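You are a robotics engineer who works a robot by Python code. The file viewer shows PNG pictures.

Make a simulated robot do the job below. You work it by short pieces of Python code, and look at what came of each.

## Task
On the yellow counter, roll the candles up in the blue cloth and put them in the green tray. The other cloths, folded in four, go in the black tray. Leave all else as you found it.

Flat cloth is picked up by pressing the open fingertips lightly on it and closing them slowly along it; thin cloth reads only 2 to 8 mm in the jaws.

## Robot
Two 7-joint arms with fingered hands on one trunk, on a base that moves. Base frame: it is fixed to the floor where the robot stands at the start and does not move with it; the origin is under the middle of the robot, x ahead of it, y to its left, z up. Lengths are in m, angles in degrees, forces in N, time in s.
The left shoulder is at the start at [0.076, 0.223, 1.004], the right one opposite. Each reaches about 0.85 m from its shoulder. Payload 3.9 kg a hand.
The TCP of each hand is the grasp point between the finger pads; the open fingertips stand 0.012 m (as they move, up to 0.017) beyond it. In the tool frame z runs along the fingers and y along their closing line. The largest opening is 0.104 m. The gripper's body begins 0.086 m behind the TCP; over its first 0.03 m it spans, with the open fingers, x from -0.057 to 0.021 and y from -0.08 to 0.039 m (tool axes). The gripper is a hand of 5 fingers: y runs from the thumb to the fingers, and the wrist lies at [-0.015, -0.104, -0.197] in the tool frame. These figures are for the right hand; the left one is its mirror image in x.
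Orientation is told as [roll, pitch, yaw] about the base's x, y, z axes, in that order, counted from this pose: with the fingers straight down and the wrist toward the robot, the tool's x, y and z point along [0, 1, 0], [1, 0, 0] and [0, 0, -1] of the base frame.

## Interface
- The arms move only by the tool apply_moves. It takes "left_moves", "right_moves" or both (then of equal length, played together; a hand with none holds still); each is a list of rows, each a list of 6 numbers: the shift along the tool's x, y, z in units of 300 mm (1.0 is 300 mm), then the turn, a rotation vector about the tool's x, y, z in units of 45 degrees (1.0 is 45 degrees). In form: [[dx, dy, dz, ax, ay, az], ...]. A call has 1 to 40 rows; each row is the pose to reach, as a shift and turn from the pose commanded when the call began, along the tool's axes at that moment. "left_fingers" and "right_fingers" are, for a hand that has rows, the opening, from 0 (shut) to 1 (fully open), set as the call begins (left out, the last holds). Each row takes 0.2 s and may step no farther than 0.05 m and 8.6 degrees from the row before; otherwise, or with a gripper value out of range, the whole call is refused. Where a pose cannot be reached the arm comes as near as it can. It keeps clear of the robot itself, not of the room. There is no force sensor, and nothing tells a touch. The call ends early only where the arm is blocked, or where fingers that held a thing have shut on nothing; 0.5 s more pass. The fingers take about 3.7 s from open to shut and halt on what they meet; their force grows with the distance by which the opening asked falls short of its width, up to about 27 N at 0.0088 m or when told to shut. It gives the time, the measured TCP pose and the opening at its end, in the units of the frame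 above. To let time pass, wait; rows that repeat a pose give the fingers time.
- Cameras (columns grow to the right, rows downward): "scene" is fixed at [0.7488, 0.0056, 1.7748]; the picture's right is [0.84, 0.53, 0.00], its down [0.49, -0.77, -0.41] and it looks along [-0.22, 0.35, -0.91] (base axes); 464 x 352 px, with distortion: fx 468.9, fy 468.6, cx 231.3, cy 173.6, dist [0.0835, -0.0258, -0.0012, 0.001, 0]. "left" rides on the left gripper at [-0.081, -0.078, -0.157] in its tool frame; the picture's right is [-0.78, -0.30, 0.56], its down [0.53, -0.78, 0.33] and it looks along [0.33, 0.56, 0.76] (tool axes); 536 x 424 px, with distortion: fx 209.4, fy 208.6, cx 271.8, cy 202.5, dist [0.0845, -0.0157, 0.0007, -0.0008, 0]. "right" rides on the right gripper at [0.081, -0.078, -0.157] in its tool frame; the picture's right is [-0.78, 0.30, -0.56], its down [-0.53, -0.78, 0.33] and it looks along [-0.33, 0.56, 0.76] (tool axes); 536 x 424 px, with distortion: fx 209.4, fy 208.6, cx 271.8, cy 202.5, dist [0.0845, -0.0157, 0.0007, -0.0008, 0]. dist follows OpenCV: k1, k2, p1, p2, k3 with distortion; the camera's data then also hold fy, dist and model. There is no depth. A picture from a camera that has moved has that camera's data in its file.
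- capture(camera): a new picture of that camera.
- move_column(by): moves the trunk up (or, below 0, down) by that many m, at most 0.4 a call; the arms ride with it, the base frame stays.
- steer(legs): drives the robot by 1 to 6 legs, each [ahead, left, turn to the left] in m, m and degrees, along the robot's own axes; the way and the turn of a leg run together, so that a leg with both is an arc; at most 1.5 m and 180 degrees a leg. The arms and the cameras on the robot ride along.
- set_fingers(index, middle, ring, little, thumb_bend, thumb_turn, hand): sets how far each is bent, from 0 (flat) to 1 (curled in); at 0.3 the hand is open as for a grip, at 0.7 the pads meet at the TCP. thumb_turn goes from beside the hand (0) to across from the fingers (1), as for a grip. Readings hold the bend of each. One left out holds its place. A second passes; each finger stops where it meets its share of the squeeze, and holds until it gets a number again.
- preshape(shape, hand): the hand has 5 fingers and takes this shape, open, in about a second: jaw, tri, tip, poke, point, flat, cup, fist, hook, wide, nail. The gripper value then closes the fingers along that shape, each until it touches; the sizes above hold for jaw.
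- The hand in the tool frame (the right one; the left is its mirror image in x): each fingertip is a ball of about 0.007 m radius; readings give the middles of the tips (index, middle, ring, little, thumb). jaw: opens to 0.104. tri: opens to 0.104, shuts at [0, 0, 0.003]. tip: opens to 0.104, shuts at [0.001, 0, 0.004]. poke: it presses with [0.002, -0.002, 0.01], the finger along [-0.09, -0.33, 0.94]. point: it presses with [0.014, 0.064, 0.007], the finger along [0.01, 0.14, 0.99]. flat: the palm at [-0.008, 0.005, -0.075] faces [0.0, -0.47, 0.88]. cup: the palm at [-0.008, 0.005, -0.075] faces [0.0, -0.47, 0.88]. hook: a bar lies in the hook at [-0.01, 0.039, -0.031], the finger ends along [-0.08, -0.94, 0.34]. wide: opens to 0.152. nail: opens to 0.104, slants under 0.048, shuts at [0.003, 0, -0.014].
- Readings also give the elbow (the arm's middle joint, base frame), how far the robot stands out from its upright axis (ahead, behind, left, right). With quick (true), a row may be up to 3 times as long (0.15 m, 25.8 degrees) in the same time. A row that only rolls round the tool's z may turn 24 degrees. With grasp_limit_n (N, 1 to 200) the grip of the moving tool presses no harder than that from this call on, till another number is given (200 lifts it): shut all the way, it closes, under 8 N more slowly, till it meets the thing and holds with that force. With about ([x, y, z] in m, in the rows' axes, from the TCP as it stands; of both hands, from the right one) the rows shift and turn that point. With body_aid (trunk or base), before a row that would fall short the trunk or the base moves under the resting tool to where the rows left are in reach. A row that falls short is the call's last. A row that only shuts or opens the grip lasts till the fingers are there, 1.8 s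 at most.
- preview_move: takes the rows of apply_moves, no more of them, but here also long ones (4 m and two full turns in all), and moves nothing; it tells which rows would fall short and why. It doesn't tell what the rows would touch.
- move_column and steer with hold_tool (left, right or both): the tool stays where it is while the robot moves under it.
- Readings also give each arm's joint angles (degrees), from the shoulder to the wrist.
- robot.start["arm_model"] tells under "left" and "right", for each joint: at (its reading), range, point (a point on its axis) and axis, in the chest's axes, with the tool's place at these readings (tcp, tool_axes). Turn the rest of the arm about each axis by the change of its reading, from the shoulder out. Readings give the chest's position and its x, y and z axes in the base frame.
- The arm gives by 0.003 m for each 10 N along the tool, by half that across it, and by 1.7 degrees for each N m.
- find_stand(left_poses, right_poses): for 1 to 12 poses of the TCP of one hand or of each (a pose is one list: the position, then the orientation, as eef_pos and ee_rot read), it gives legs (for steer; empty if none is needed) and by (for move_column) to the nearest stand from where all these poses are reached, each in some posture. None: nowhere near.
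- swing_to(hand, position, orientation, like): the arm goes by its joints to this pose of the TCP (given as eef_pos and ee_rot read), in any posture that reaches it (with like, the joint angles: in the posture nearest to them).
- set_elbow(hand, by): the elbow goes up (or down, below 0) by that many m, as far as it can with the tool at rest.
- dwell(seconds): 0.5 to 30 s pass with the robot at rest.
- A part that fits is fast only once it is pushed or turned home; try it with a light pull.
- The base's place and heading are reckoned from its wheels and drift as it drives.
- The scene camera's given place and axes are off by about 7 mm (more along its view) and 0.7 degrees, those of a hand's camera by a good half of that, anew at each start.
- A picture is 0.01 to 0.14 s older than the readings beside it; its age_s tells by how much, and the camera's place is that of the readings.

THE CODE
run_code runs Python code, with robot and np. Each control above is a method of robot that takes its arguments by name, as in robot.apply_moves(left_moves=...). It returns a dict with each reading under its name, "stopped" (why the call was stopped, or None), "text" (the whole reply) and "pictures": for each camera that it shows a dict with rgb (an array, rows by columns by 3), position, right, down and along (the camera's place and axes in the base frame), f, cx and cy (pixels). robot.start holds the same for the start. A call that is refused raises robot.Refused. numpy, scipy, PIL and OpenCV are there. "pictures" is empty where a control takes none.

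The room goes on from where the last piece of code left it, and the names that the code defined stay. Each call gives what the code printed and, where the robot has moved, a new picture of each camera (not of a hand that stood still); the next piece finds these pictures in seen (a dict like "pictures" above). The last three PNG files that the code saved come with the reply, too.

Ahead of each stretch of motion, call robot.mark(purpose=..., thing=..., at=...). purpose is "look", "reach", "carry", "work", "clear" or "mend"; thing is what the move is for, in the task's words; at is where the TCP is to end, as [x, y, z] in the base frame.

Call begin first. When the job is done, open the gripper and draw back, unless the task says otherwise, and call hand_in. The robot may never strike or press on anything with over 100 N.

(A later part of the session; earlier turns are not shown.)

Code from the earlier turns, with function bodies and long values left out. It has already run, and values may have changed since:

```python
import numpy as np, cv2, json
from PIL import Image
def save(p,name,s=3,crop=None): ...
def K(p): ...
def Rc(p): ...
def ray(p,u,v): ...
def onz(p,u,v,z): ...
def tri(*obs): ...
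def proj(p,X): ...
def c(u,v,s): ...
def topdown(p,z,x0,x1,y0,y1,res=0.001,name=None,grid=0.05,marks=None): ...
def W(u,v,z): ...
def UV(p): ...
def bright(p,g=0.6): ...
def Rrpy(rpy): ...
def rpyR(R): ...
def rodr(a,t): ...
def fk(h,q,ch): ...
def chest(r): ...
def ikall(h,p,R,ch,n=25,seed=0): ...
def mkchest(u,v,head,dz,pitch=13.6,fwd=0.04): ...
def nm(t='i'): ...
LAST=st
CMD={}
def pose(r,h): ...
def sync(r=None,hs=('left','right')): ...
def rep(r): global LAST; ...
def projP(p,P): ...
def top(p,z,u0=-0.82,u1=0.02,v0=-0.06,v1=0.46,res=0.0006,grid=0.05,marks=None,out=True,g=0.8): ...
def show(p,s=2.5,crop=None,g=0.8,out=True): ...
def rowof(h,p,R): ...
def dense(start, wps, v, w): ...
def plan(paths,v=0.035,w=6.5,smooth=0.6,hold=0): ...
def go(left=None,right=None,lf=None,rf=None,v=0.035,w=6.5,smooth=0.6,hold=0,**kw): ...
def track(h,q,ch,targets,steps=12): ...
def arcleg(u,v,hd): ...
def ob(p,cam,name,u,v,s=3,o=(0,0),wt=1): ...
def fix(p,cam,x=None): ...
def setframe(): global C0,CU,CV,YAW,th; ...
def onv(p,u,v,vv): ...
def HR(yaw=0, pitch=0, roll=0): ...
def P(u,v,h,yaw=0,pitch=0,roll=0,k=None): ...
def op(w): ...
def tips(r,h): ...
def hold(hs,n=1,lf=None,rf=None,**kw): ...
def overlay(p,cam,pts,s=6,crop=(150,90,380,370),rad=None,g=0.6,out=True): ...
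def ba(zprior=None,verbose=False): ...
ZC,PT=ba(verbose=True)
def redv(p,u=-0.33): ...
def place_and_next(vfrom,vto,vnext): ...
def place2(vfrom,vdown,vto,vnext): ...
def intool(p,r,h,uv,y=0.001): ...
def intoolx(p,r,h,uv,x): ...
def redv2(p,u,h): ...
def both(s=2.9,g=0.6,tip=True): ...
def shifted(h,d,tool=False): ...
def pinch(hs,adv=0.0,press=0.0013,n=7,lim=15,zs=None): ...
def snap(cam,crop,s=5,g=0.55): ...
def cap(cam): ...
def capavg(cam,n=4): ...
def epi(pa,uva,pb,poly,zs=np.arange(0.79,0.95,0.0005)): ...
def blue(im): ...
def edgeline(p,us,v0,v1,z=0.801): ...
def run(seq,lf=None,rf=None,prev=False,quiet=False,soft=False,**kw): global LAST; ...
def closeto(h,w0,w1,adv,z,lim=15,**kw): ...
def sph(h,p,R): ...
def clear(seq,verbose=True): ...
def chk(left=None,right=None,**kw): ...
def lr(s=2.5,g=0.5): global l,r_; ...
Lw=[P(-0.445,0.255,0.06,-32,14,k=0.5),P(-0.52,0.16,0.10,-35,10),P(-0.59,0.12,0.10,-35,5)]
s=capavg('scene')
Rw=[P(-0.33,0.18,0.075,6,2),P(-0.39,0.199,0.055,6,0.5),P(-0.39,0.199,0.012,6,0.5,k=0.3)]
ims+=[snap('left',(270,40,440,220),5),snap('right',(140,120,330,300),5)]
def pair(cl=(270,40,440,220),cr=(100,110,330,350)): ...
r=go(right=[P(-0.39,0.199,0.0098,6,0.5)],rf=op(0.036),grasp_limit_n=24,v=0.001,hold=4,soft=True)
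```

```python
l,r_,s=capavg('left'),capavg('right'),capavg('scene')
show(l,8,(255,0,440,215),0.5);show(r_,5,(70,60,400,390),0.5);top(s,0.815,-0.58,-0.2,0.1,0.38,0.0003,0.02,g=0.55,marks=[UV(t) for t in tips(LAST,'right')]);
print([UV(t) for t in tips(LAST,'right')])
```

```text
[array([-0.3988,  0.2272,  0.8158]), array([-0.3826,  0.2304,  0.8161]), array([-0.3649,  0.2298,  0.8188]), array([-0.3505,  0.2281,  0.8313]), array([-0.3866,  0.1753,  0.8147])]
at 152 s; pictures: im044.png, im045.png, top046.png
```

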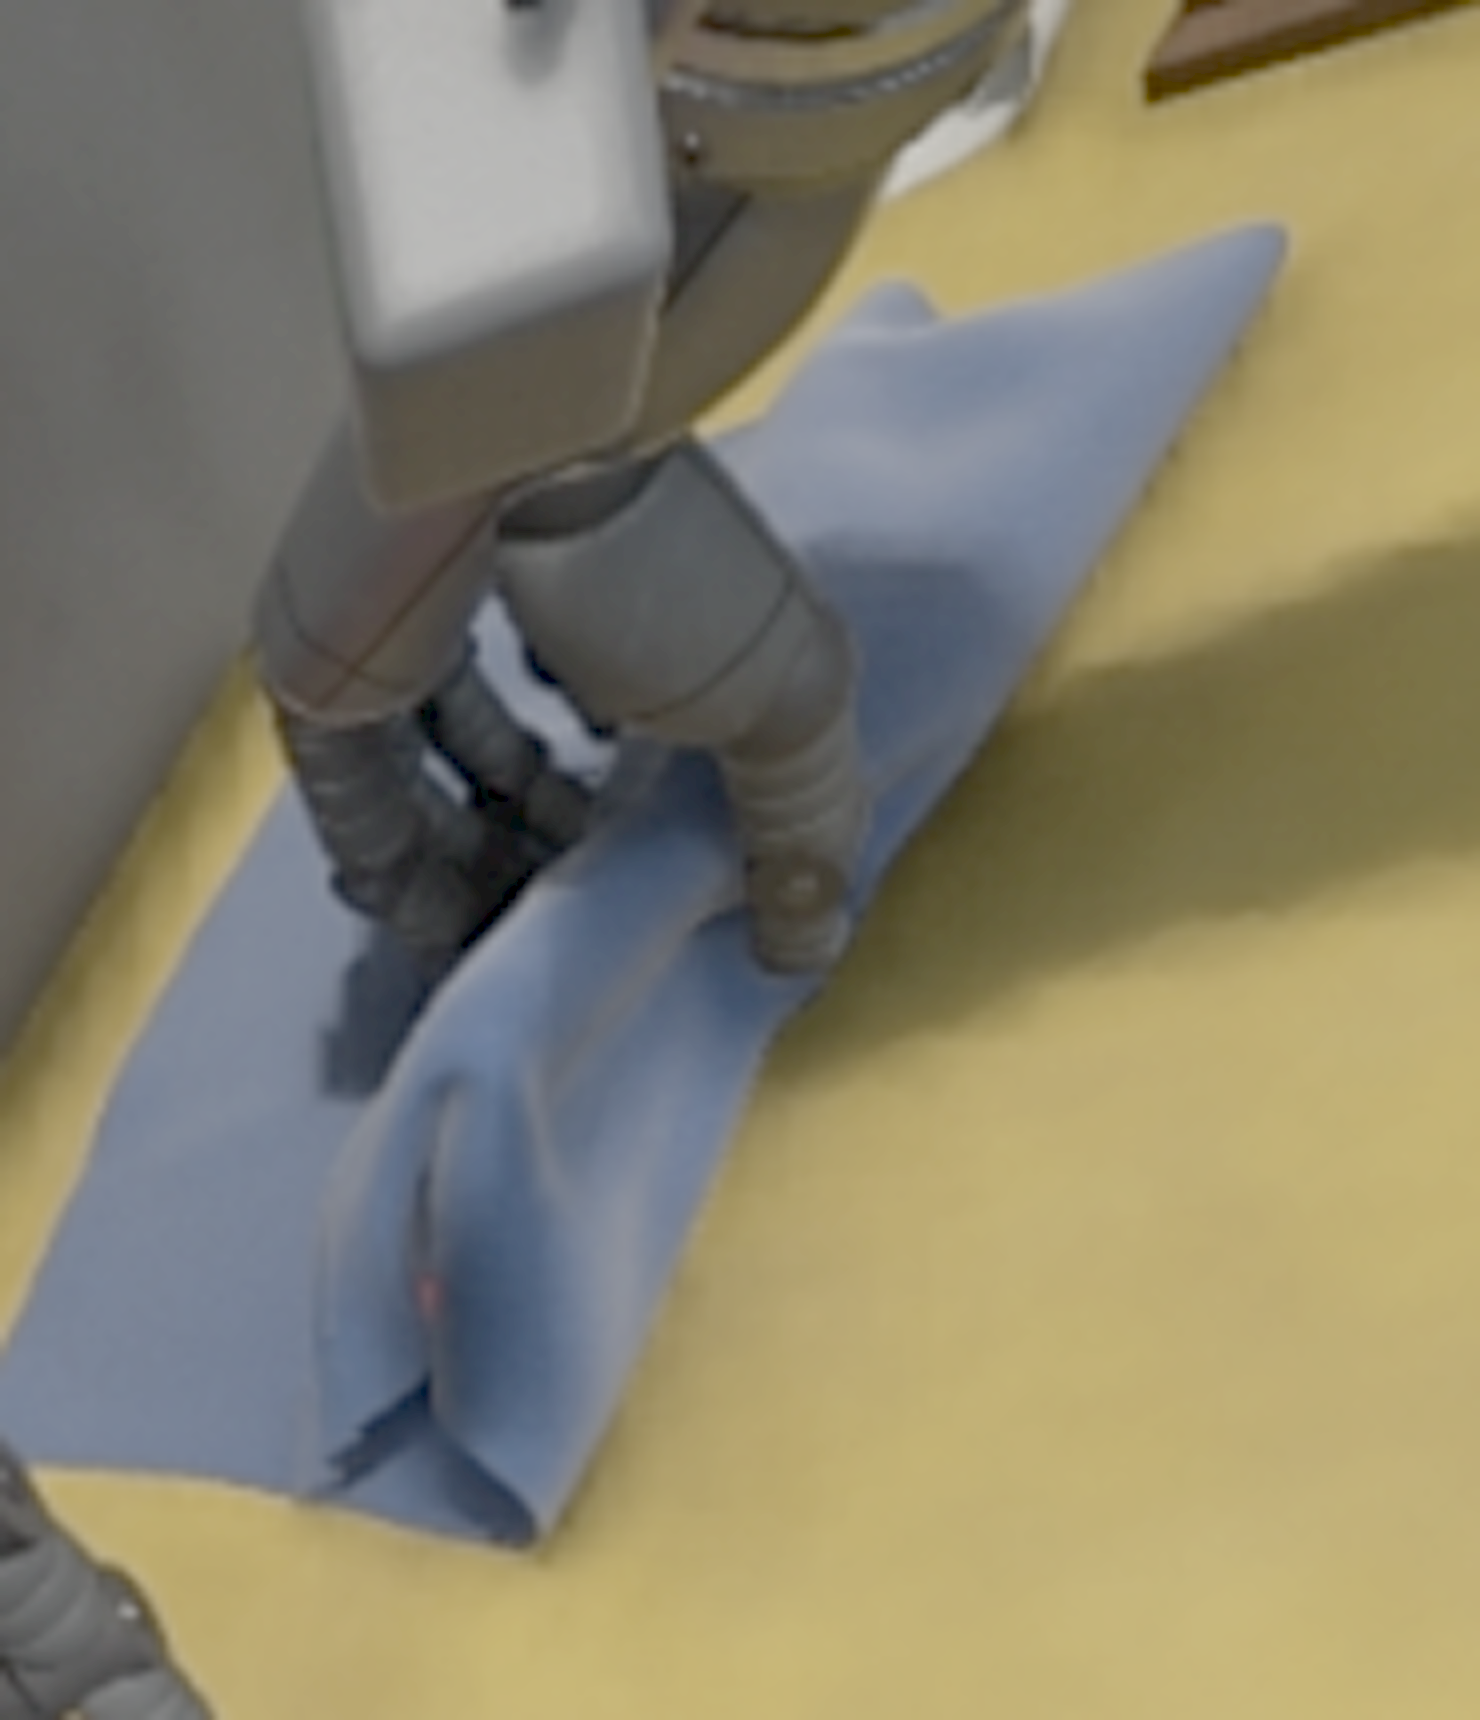

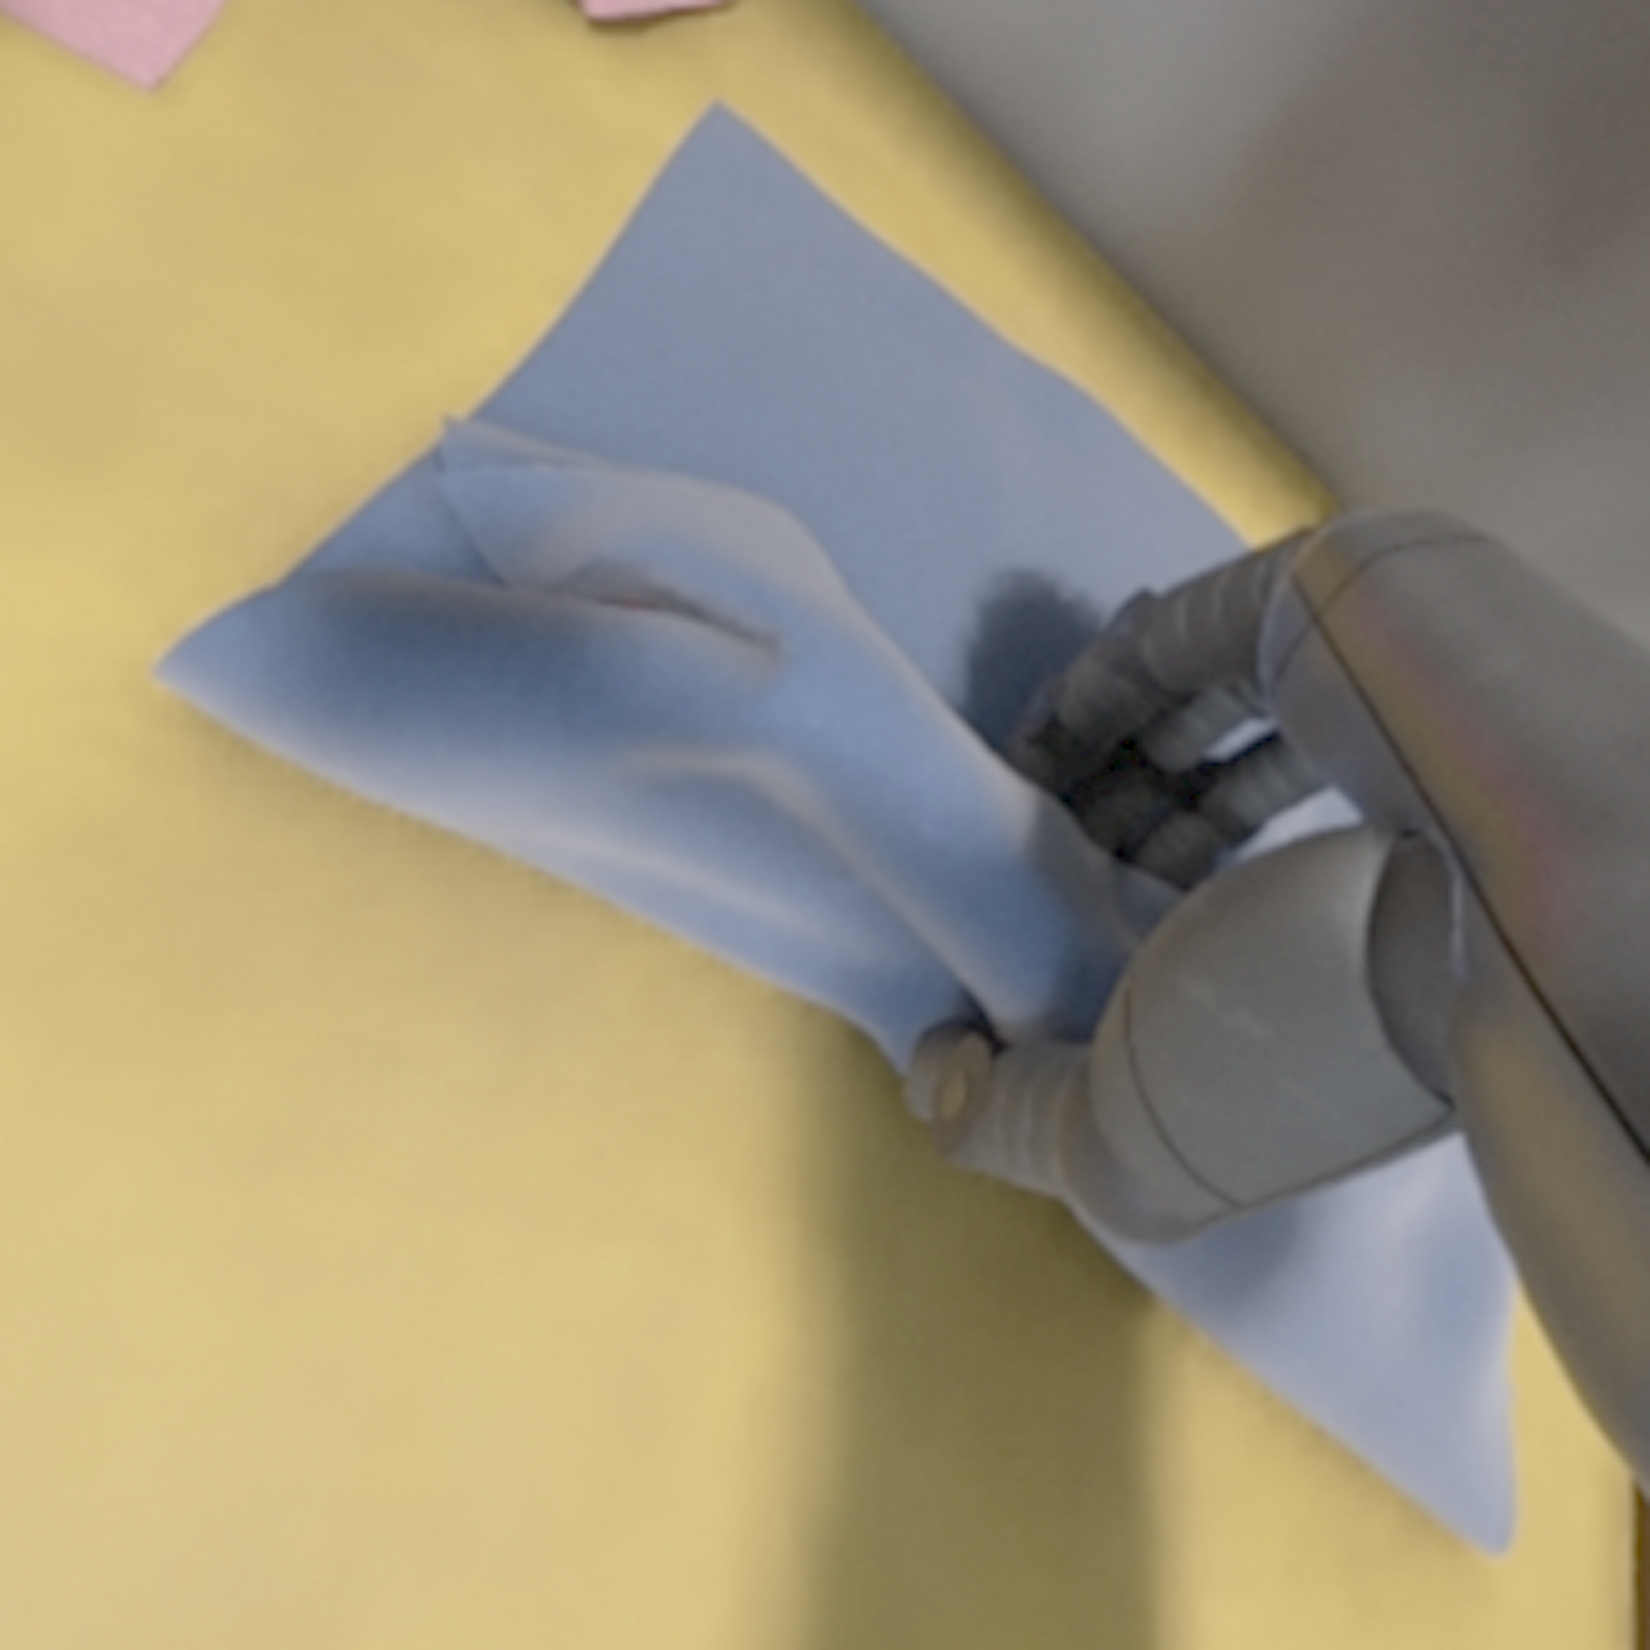

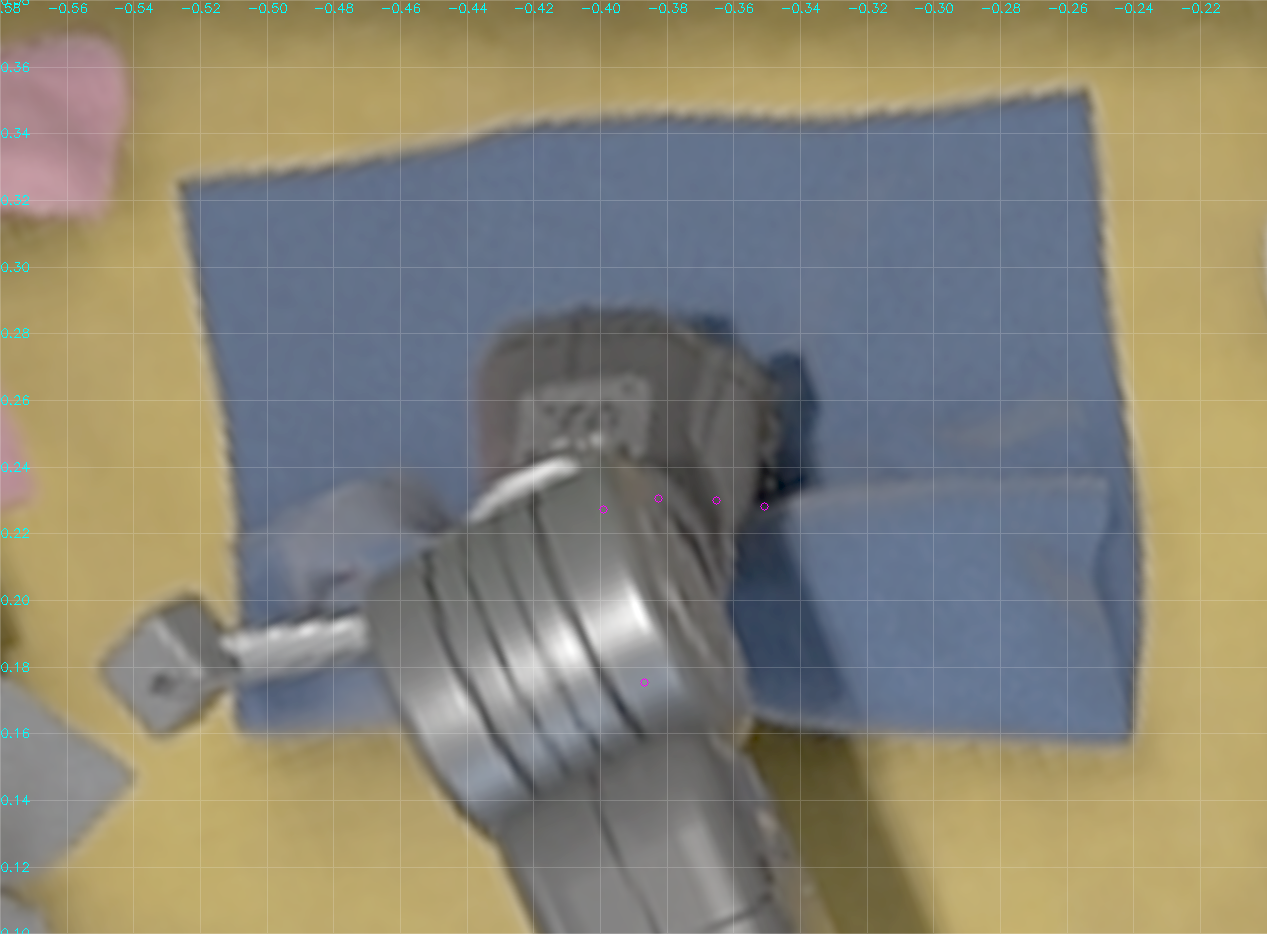

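```python
def PB(u,v,z,yaw,pitch,pt,k=None,roll=0):
    R=HR(yaw,pitch,roll);p=W(u,v,z)-R@np.array(pt);return (p,R) if k is None else (p,R,k)
r=go(right=[P(-0.39,0.200,0.011,6,0.5)],rf=op(0.043),grasp_limit_n=12,v=0.002,hold=1,soft=True);print(r['right_fingertips'])
r=hold(['right'],1,rf=op(0.028),grasp_limit_n=10,soft=True);print(r['right_fingertips'])
robot.mark(purpose='work',thing='candles in the blue cloth',at=list(W(-0.385,0.085,0.815)))
r=go(right=[P(-0.385,0.085,0.0125,4,0.5)],v=0.018,soft=True);print(r['right_fingertips'])
lr()
```

```text
t 153.7 stopped None
  left uvz [-0.5904  0.1201  0.9015] rot [0.0, -5.2, 66.7] w 0.0307 elb [-0.94 -0.11  1.03] q [37, 38, -54, 115, 31, -67, 33]
  right uvz [-0.3895  0.1998  0.8126] rot [-0.1, -0.4, 107.4] w 0.0431 elb [-0.25 -0.18  0.97] q [29, 12, -32, 83, 12, -66, 20]
[[0.0061, 0.03, 0.004], [-0.0109, 0.0291, 0.0037], [-0.0277, 0.0286, -0.0003], [-0.0435, 0.0309, -0.0121], [0.0007, -0.0305, 0.0028]]
t 155.2 stopped None
  left uvz [-0.5904  0.12    0.9014] rot [0.0, -5.2, 66.7] w 0.0307 elb [-0.94 -0.11  1.03] q [37, 38, -54, 115, 31, -67, 33]
  right uvz [-0.3895  0.1998  0.8131] rot [-0.2, -0.4, 107.5] w 0.0372 elb [-0.25 -0.18  0.97] q [29, 12, -32, 83, 12, -66, 20]
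[[0.0064, 0.0239, 0.0045], [-0.0101, 0.0239, 0.0029], [-0.0283, 0.023, -0.0006], [-0.0427, 0.0208, -0.0119], [0.0005, -0.0315, 0.003]]
t 157.3 stopped None
  left uvz [-0.5905  0.1194  0.9017] rot [0.0, -5.2, 66.7] w 0.0307 elb [-0.94 -0.11  1.03] q [37, 38, -54, 115, 31, -67, 33]
  right uvz [-0.3846  0.0845  0.8177] rot [-0.3, -0.8, 105.4] w 0.0366 elb [-0.22 -0.28  0.94] q [11, 19, -31, 110, 6, -74, 27]
[[0.0055, 0.0238, 0.006], [-0.0101, 0.0239, 0.0029], [-0.0283, 0.023, -0.0006], [-0.0425, 0.0202, -0.0125], [-0.0002, -0.029, 0.0031]]
at 158 s; pictures: scene, right, i047.png
```

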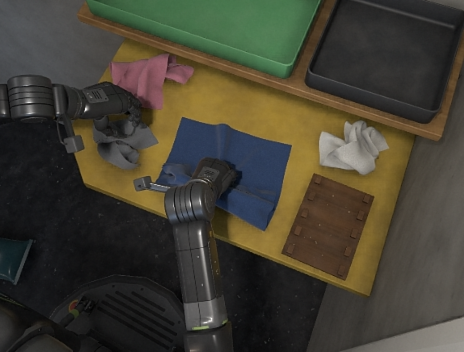

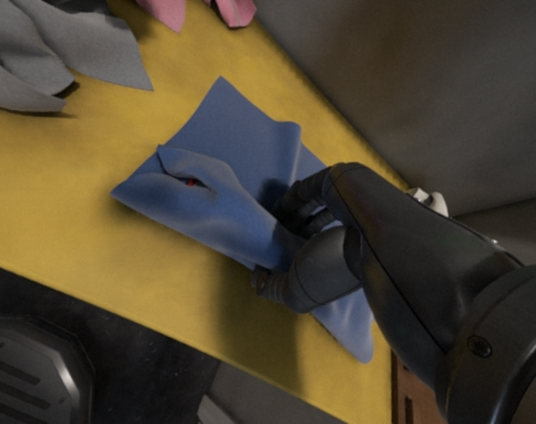

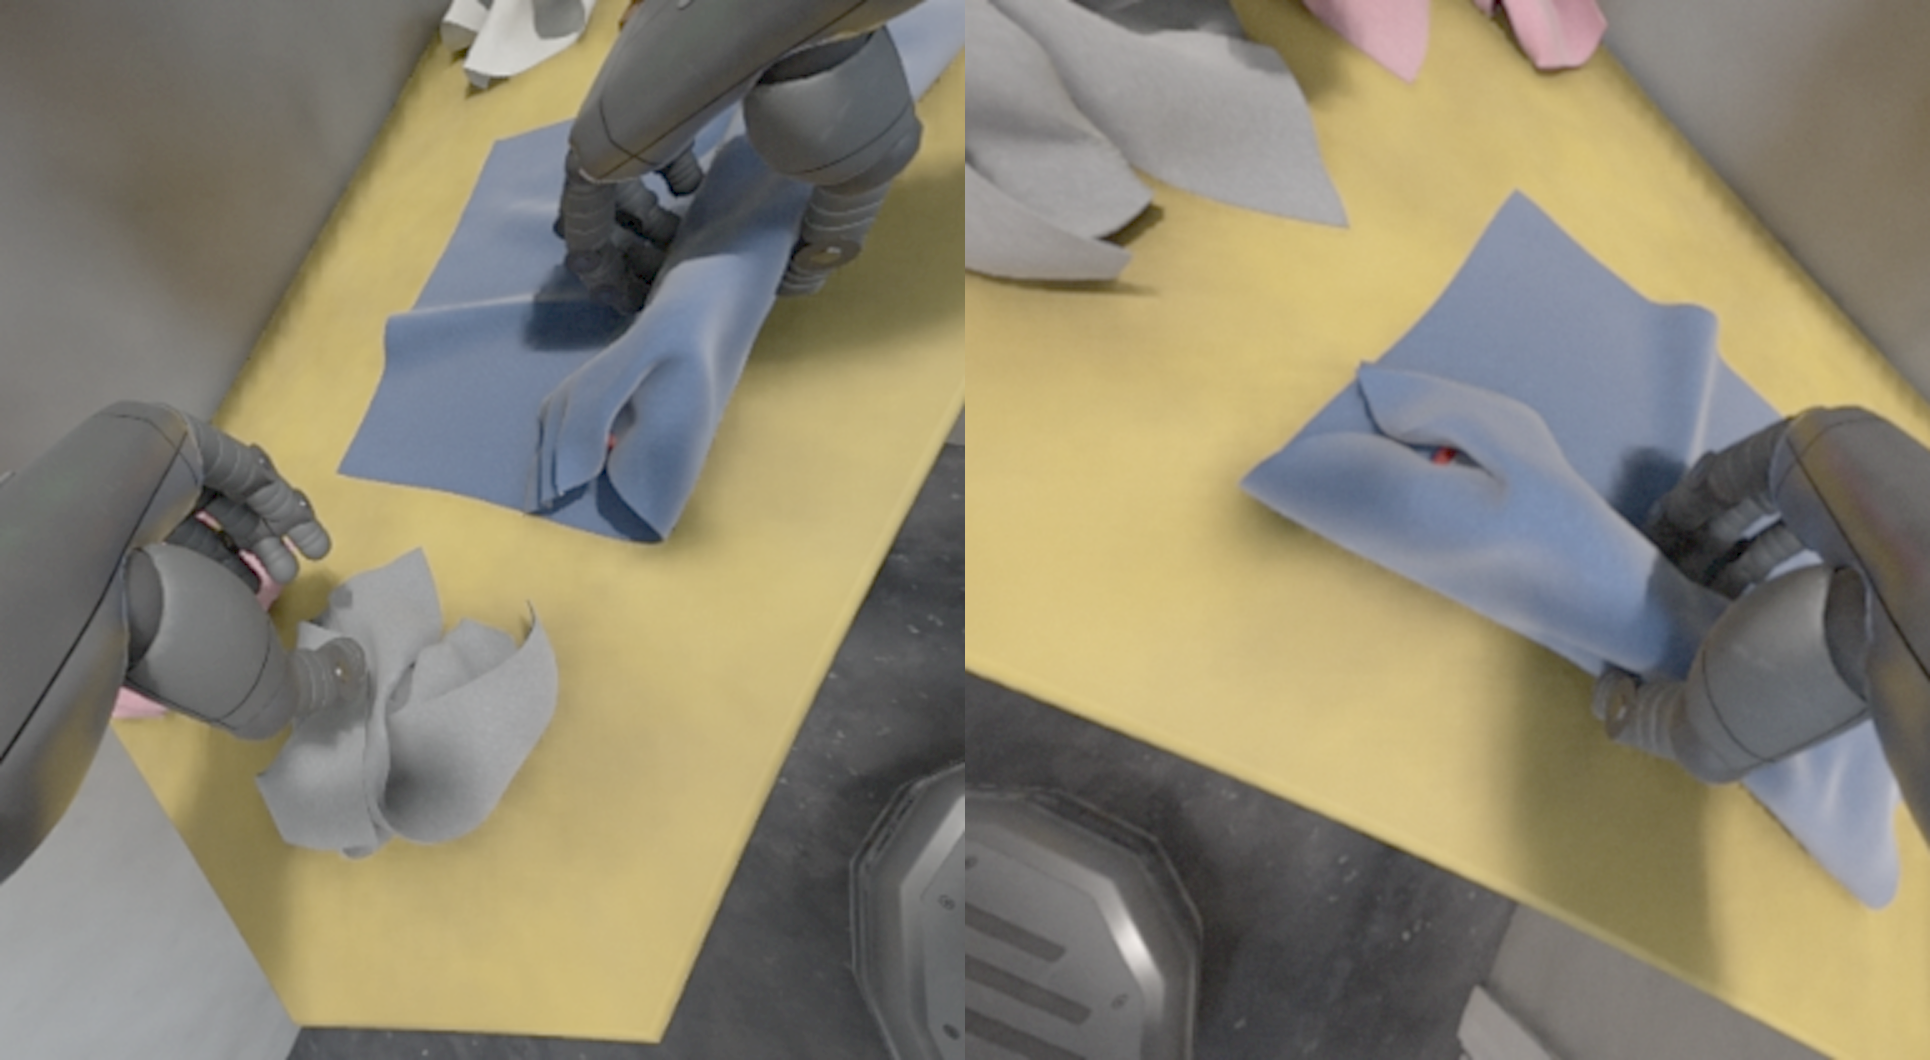

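```python
FB=(0,0.024,0.004)
print(UV(CMD['right'][0]+CMD['right'][1]@np.array(FB)),UV(tips(LAST,'right')[1]))
Rw=[PB(-0.3867,0.1085+0.008*a/55,0.812+0.0035*min(1,a/30),4,-a,FB) for a in(10,20,30,40,50,58)]
chk(right=Rw)
ch=chest(LAST)
for (q,pts) in track('right',LAST['right_joint angles'],ch,[w[:2] for w in Rw],4): print(q.round(0),UV(pts[3]).round(2),UV(pts[5]).round(3))
```

```text
[-0.3867  0.109   0.8109] [-0.3761  0.1091  0.8152]
clear {('right', 'shelf'): (0.0, 7, 0), ('right', 'counter'): (0.016, 10, 7), ('right', 'trayfront'): (0.021, 8, 0)}
12 rows every row is in reach
right 
[ 19.  16. -31. 103.  13. -86.  24.] [-0.23 -0.24  0.95] [-0.365  0.02   1.034]
[ 26.  13. -30.  96.  18. -95.  22.] [-0.24 -0.2   0.96] [-0.368  0.061  1.047]
[  32.   10.  -30.   86.   22. -102.   20.] [-0.26 -0.17  0.98] [-0.371  0.103  1.054]
[  39.    7.  -30.   73.   25. -107.   18.] [-0.27 -0.13  1.  ] [-0.374  0.146  1.052]
[  46.    3.  -31.   57.   27. -110.   15.] [-0.29 -0.1   1.02] [-0.377  0.188  1.043]
[  53.   -1.  -31.   39.   28. -109.   11.] [-0.31 -0.07  1.06] [-0.379  0.22   1.031]
at 158 s; pictures: scene
```

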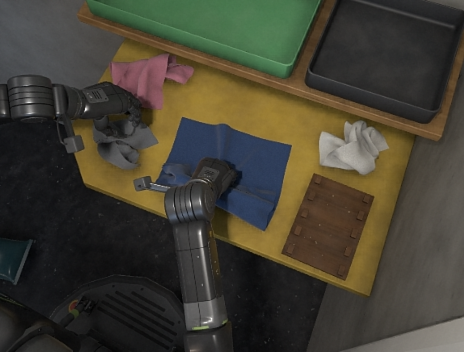

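```python
robot.mark(purpose='work',thing='candles in the blue cloth',at=list(W(-0.385,0.085,0.835)))
Rw=[PB(-0.3867,0.1085-0.014*a/52,0.813+0.003*min(1,a/30),4,-a,FB) for a in(10,20,30,40,52)]
r=go(right=Rw,w=5,soft=True);print(r['right_fingertips'],[UV(t) for t in tips(r,'right')]);lr()
```

```text
t 160.5 stopped None
  left uvz [-0.5904  0.12    0.9014] rot [0.0, -5.2, 66.7] w 0.0307 elb [-0.94 -0.11  1.03] q [37, 38, -54, 115, 31, -67, 33]
  right uvz [-0.3854  0.0823  0.8376] rot [-0.2, 52.5, 105.1] w 0.0201 elb [-0.25 -0.1   1.04] q [49, 12, -47, 63, 46, -108, 25]
[[0.0061, 0.0137, 0.004], [-0.0111, 0.0173, 0.0039], [-0.0283, 0.023, -0.0006], [-0.0424, 0.0133, -0.0121], [-0.0002, -0.0211, 0.002]] [array([-0.3918,  0.087 ,  0.8243]), array([-0.3748,  0.0904,  0.8215]), array([-0.3581,  0.0986,  0.8198]), array([-0.3443,  0.1027,  0.8345]), array([-0.3843,  0.0679,  0.8531])]
at 161 s; pictures: scene, right, i048.png
```

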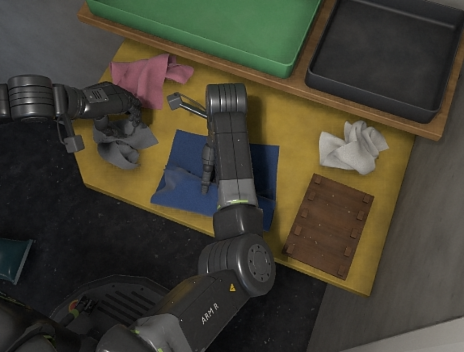

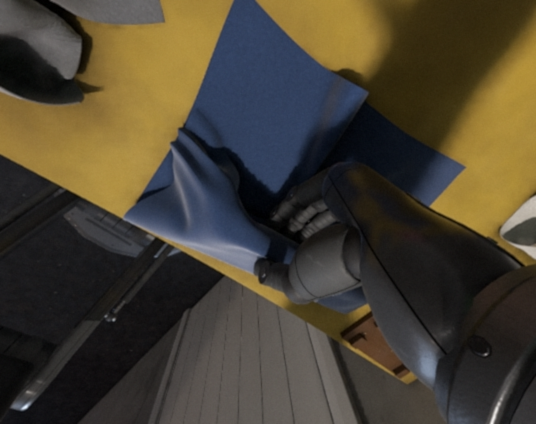

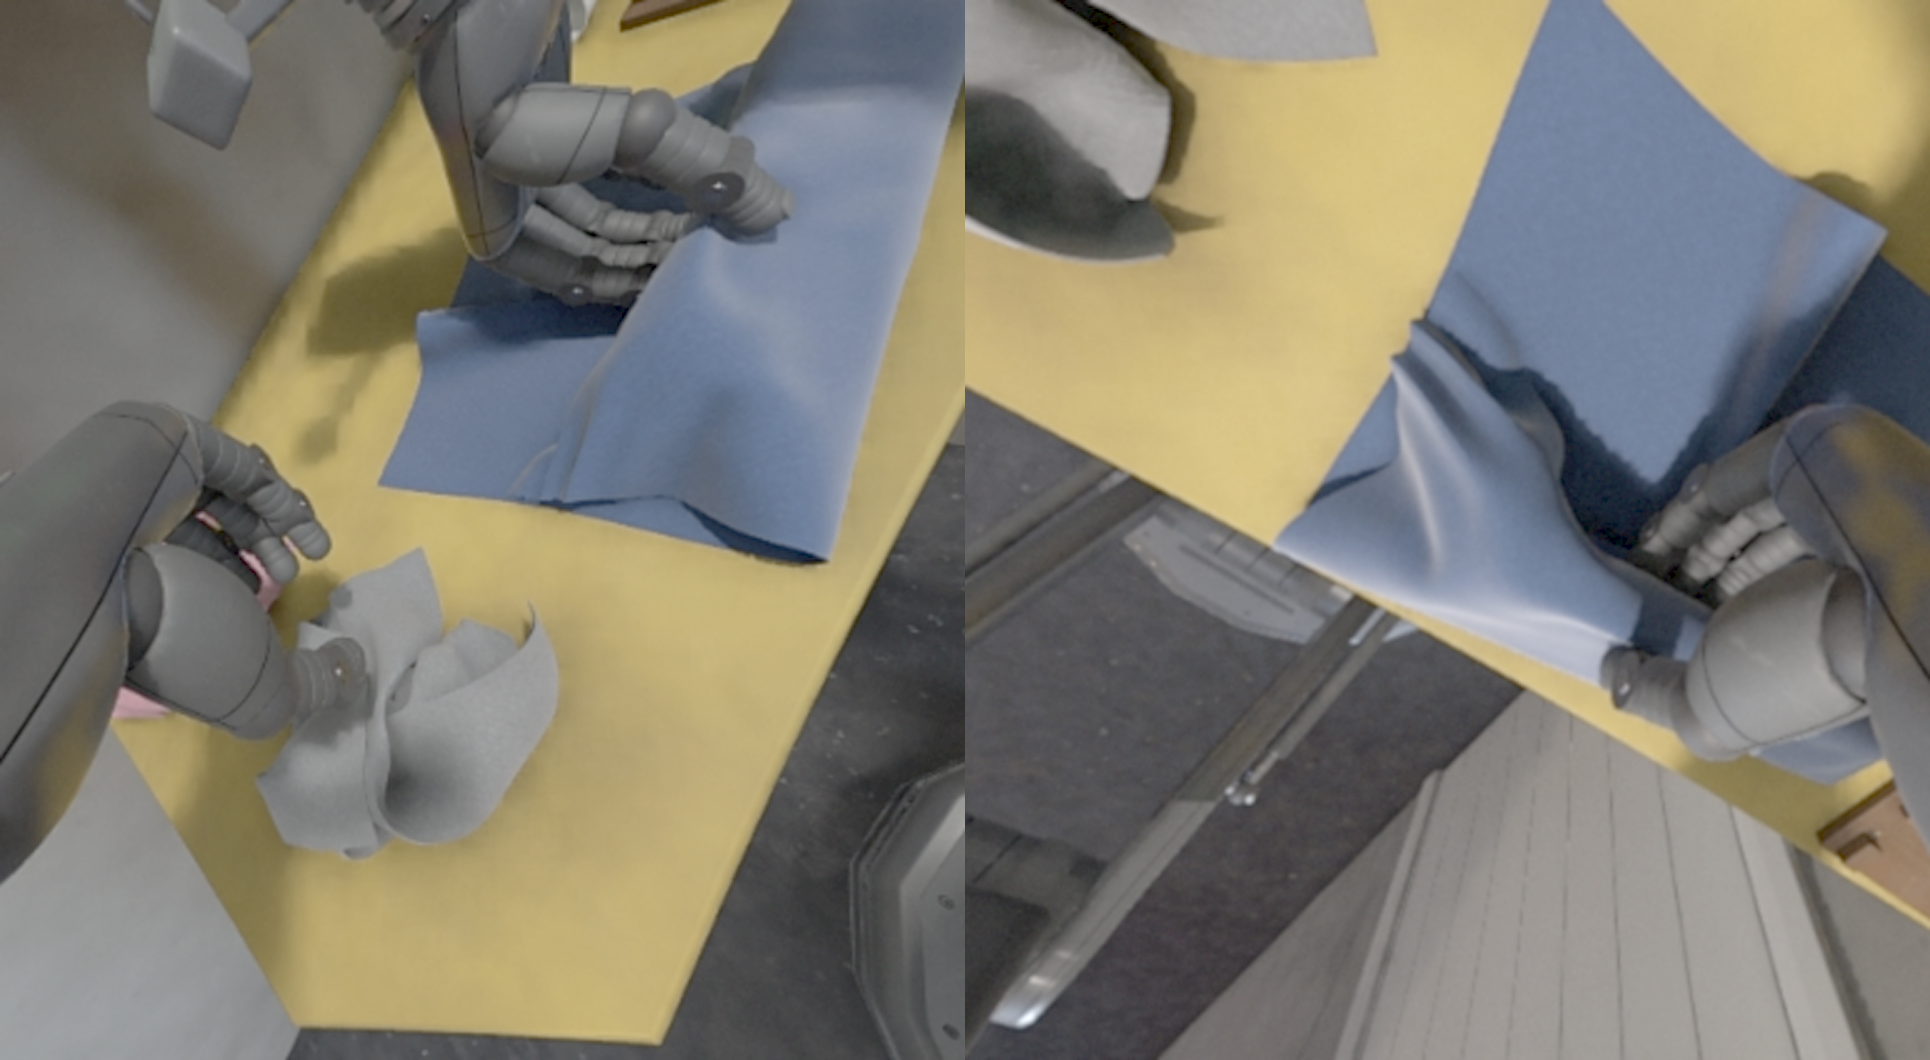

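```python
l,r_,s=capavg('left'),capavg('right'),capavg('scene')
show(l,6,(290,0,536,240),0.5);show(r_,5,(100,90,420,350),0.45);top(s,0.815,-0.56,-0.2,-0.02,0.26,0.0003,0.02,g=0.55,marks=[UV(t) for t in tips(LAST,'right')]);
```

```text
at 161 s; pictures: im049.png, im050.png, top051.png
```

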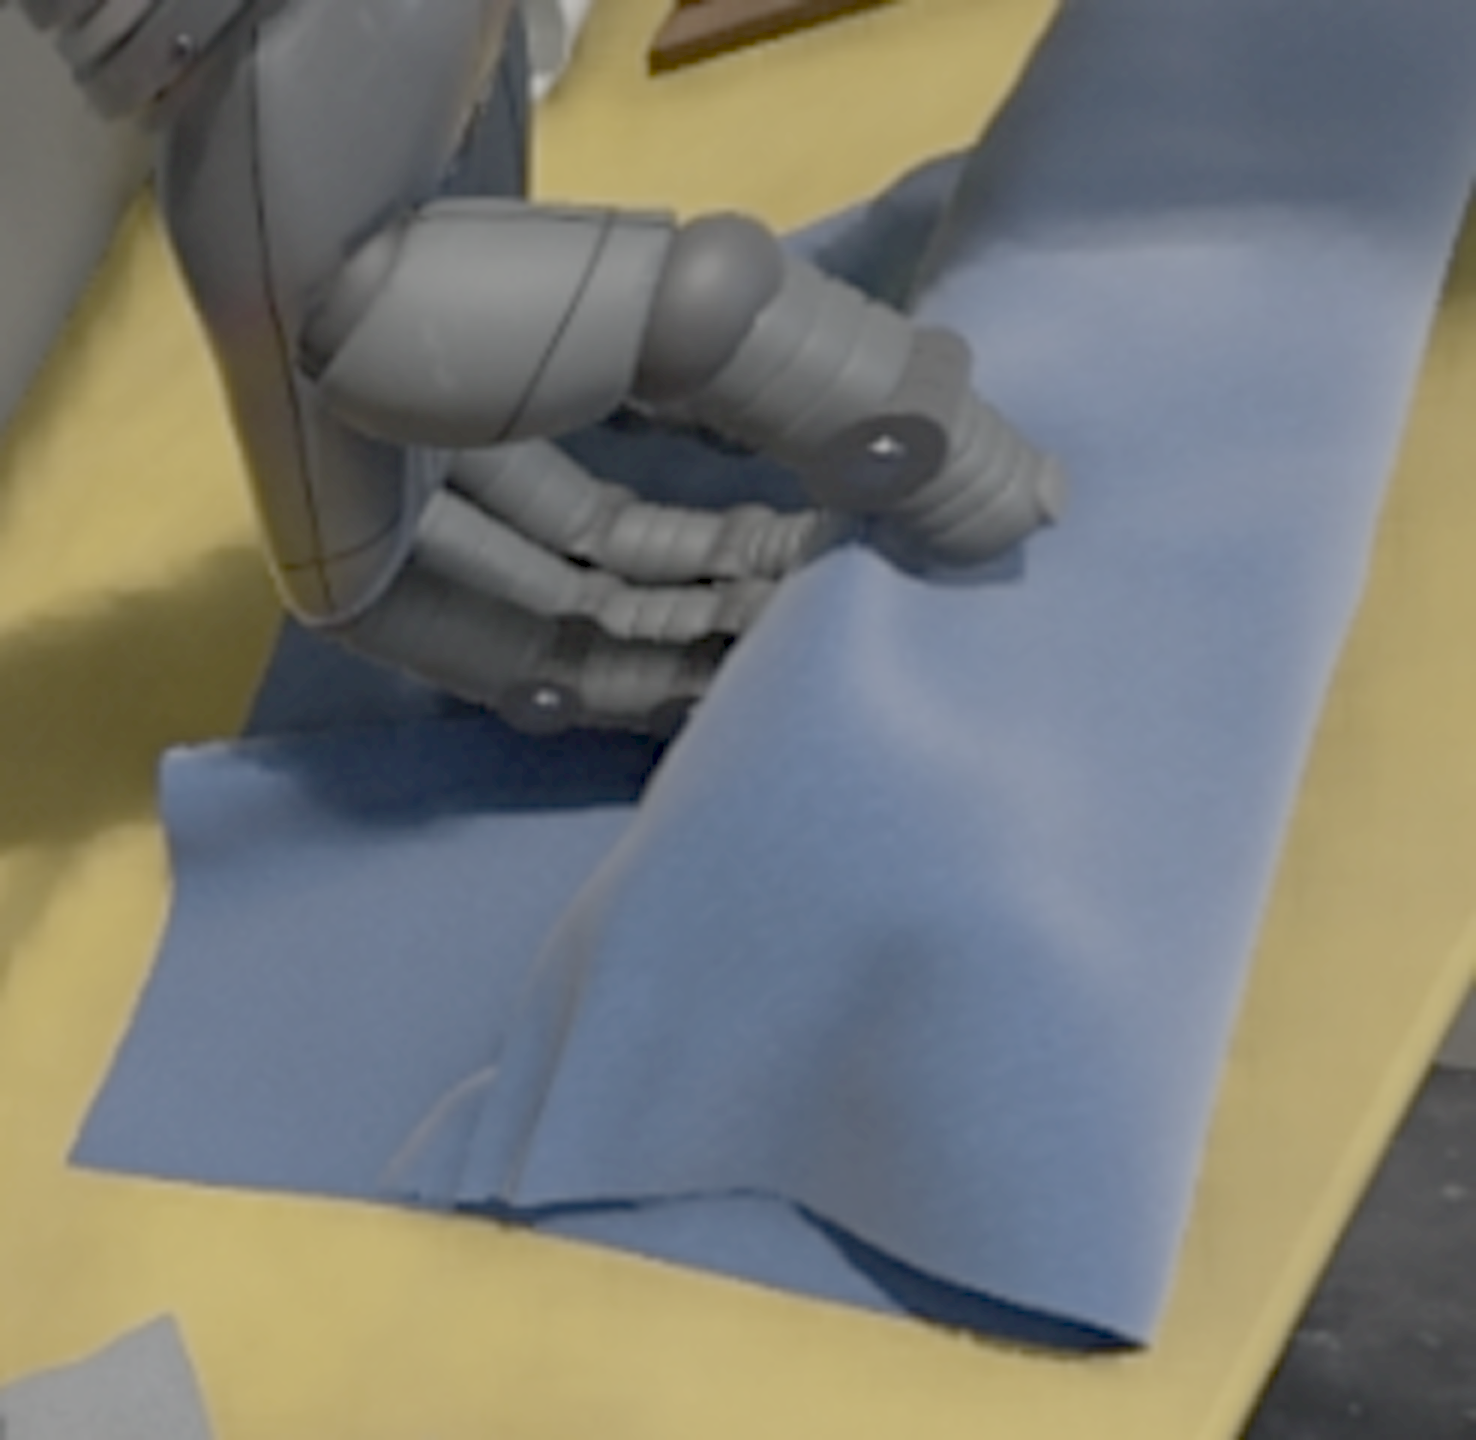

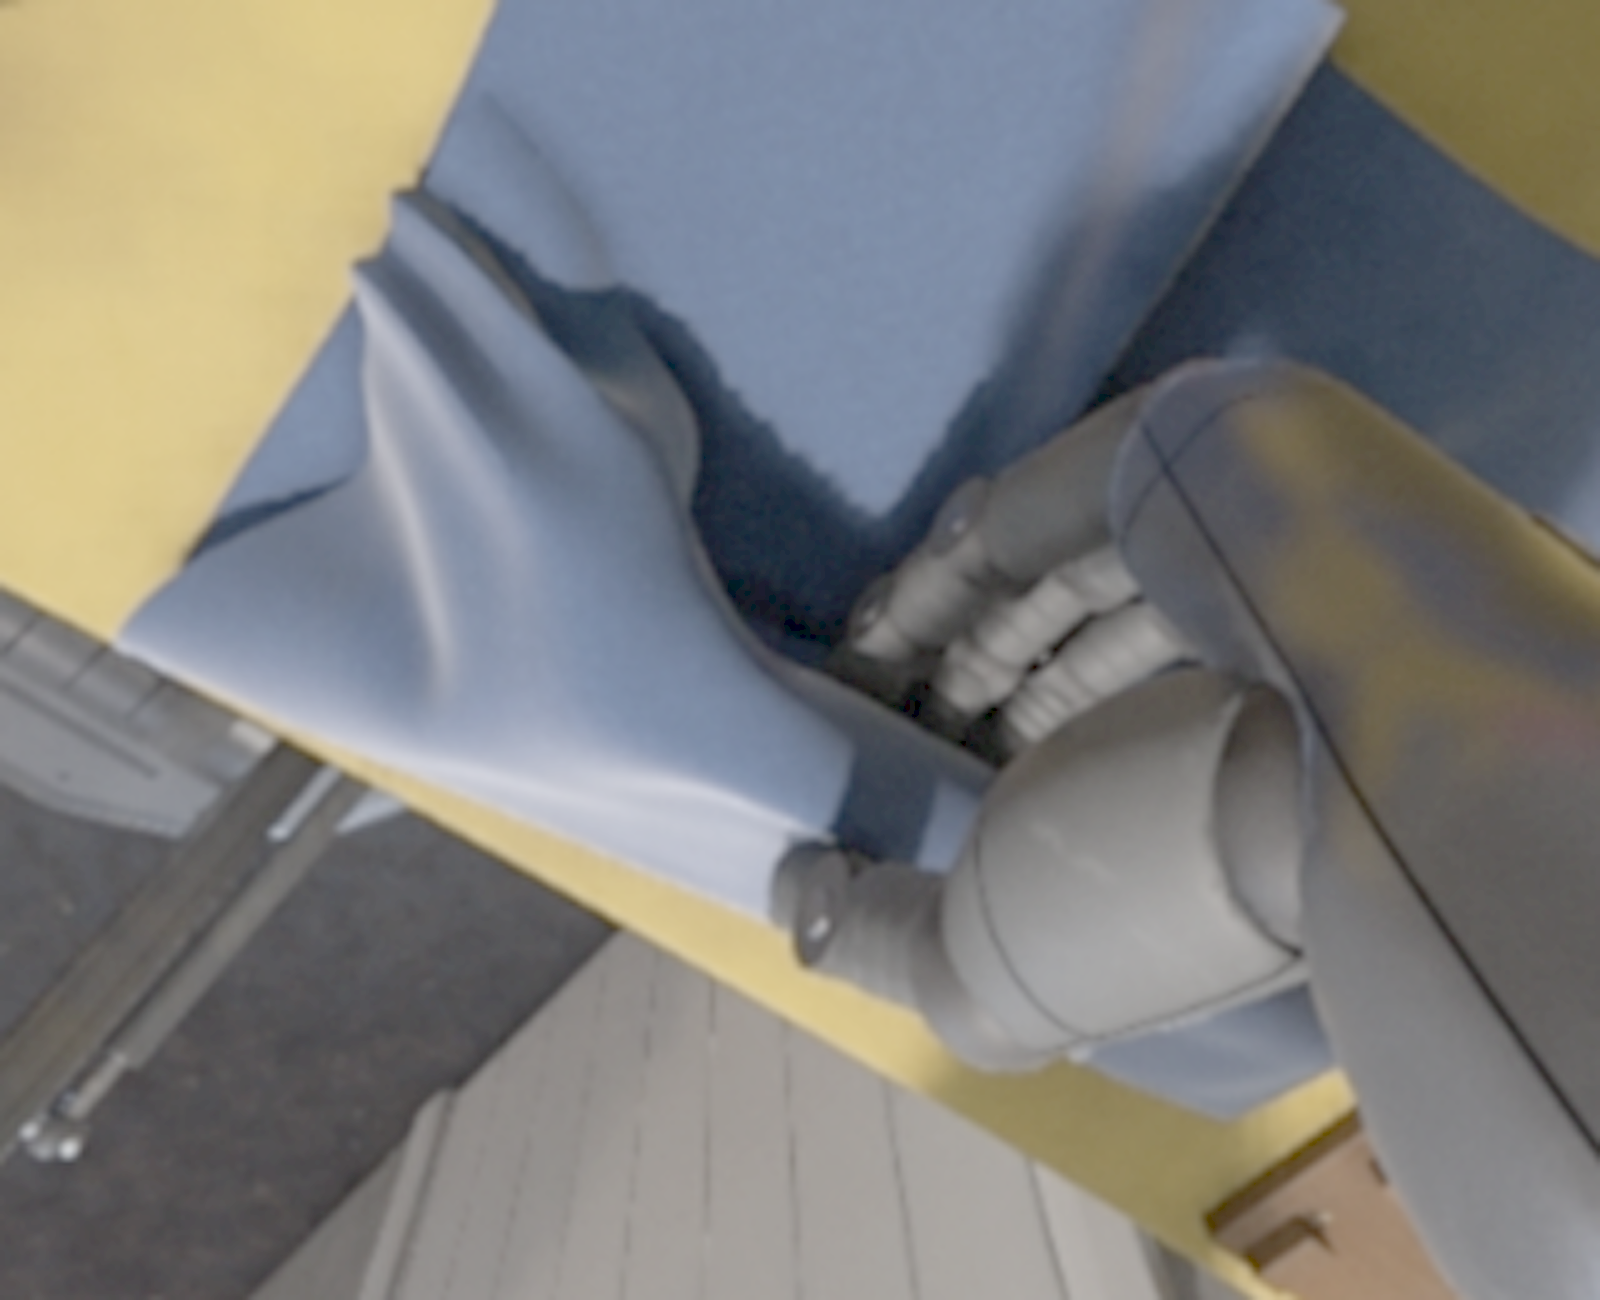

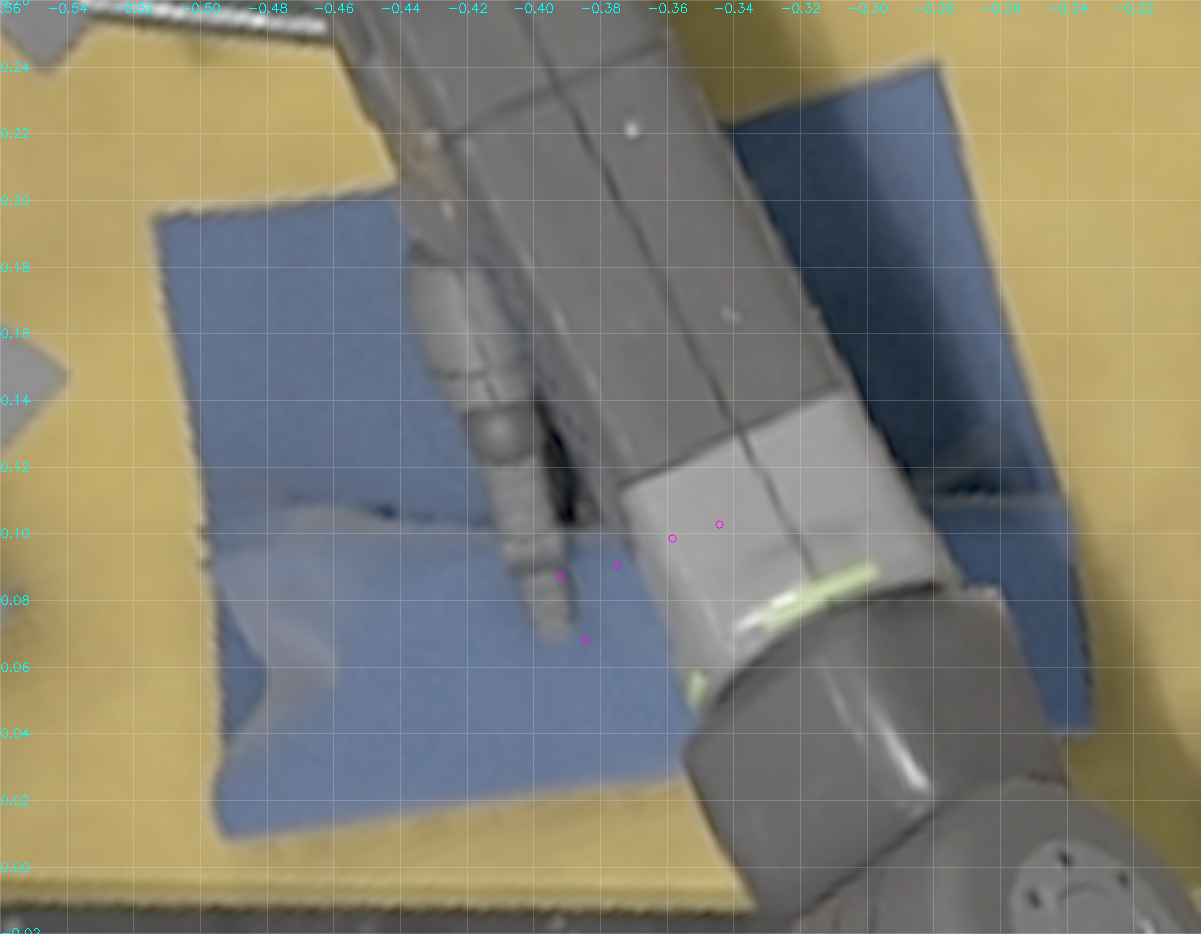

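```python
b=UV(CMD['right'][0]+CMD['right'][1]@np.array(FB));print(b)
dirv=np.array([-np.sin(np.radians(7)),np.cos(np.radians(7))])
Rw=[PB(b[0]+dirv[0]*d,b[1]+dirv[1]*d,z,yw,-54,FB) for d,z,yw in((0.02,0.815,5),(0.04,0.811,6),(0.052,0.8085,7))]
chk(right=Rw)
r=go(right=Rw,v=0.008,soft=True);print(r['right_fingertips'],[UV(t) for t in tips(r,'right')],UV(CMD['right'][0]))
l,r_=capavg('left'),capavg('right');Image.fromarray(np.hstack([show(l,4,(290,0,536,240),0.5,False),show(r_,4,(90,90,340,330),0.42,False)])).save(nm())
```

```text
[-0.3867  0.0945  0.816 ]
clear {('right', 'shelf'): (0.007, 0, 0), ('right', 'counter'): (0.011, 2, 7), ('right', 'trayfront'): (0.026, 0, 0)}
4 rows every row is in reach
right 
t 162.8 stopped None
  left uvz [-0.5906  0.1201  0.9014] rot [0.0, -5.2, 66.7] w 0.0307 elb [-0.94 -0.11  1.03] q [37, 38, -54, 115, 30, -67, 33]
  right uvz [-0.3914  0.1352  0.8302] rot [0.0, 54.0, 108.4] w 0.0149 elb [-0.3  -0.05  1.09] q [62, 2, -57, 32, 52, -97, 13]
[[0.0063, 0.0122, 0.0037], [-0.0107, 0.0153, 0.0035], [-0.0283, 0.023, -0.0006], [-0.0423, 0.0087, -0.0117], [0.0005, -0.0189, 0.0031]] [array([-0.3982,  0.1386,  0.8182]), array([-0.3816,  0.1426,  0.8158]), array([-0.365 ,  0.1525,  0.8119]), array([-0.3512,  0.1548,  0.83  ]), array([-0.3903,  0.1216,  0.8437])] [-0.3917  0.1353  0.8303]
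at 163 s; pictures: scene, right, i052.png
```

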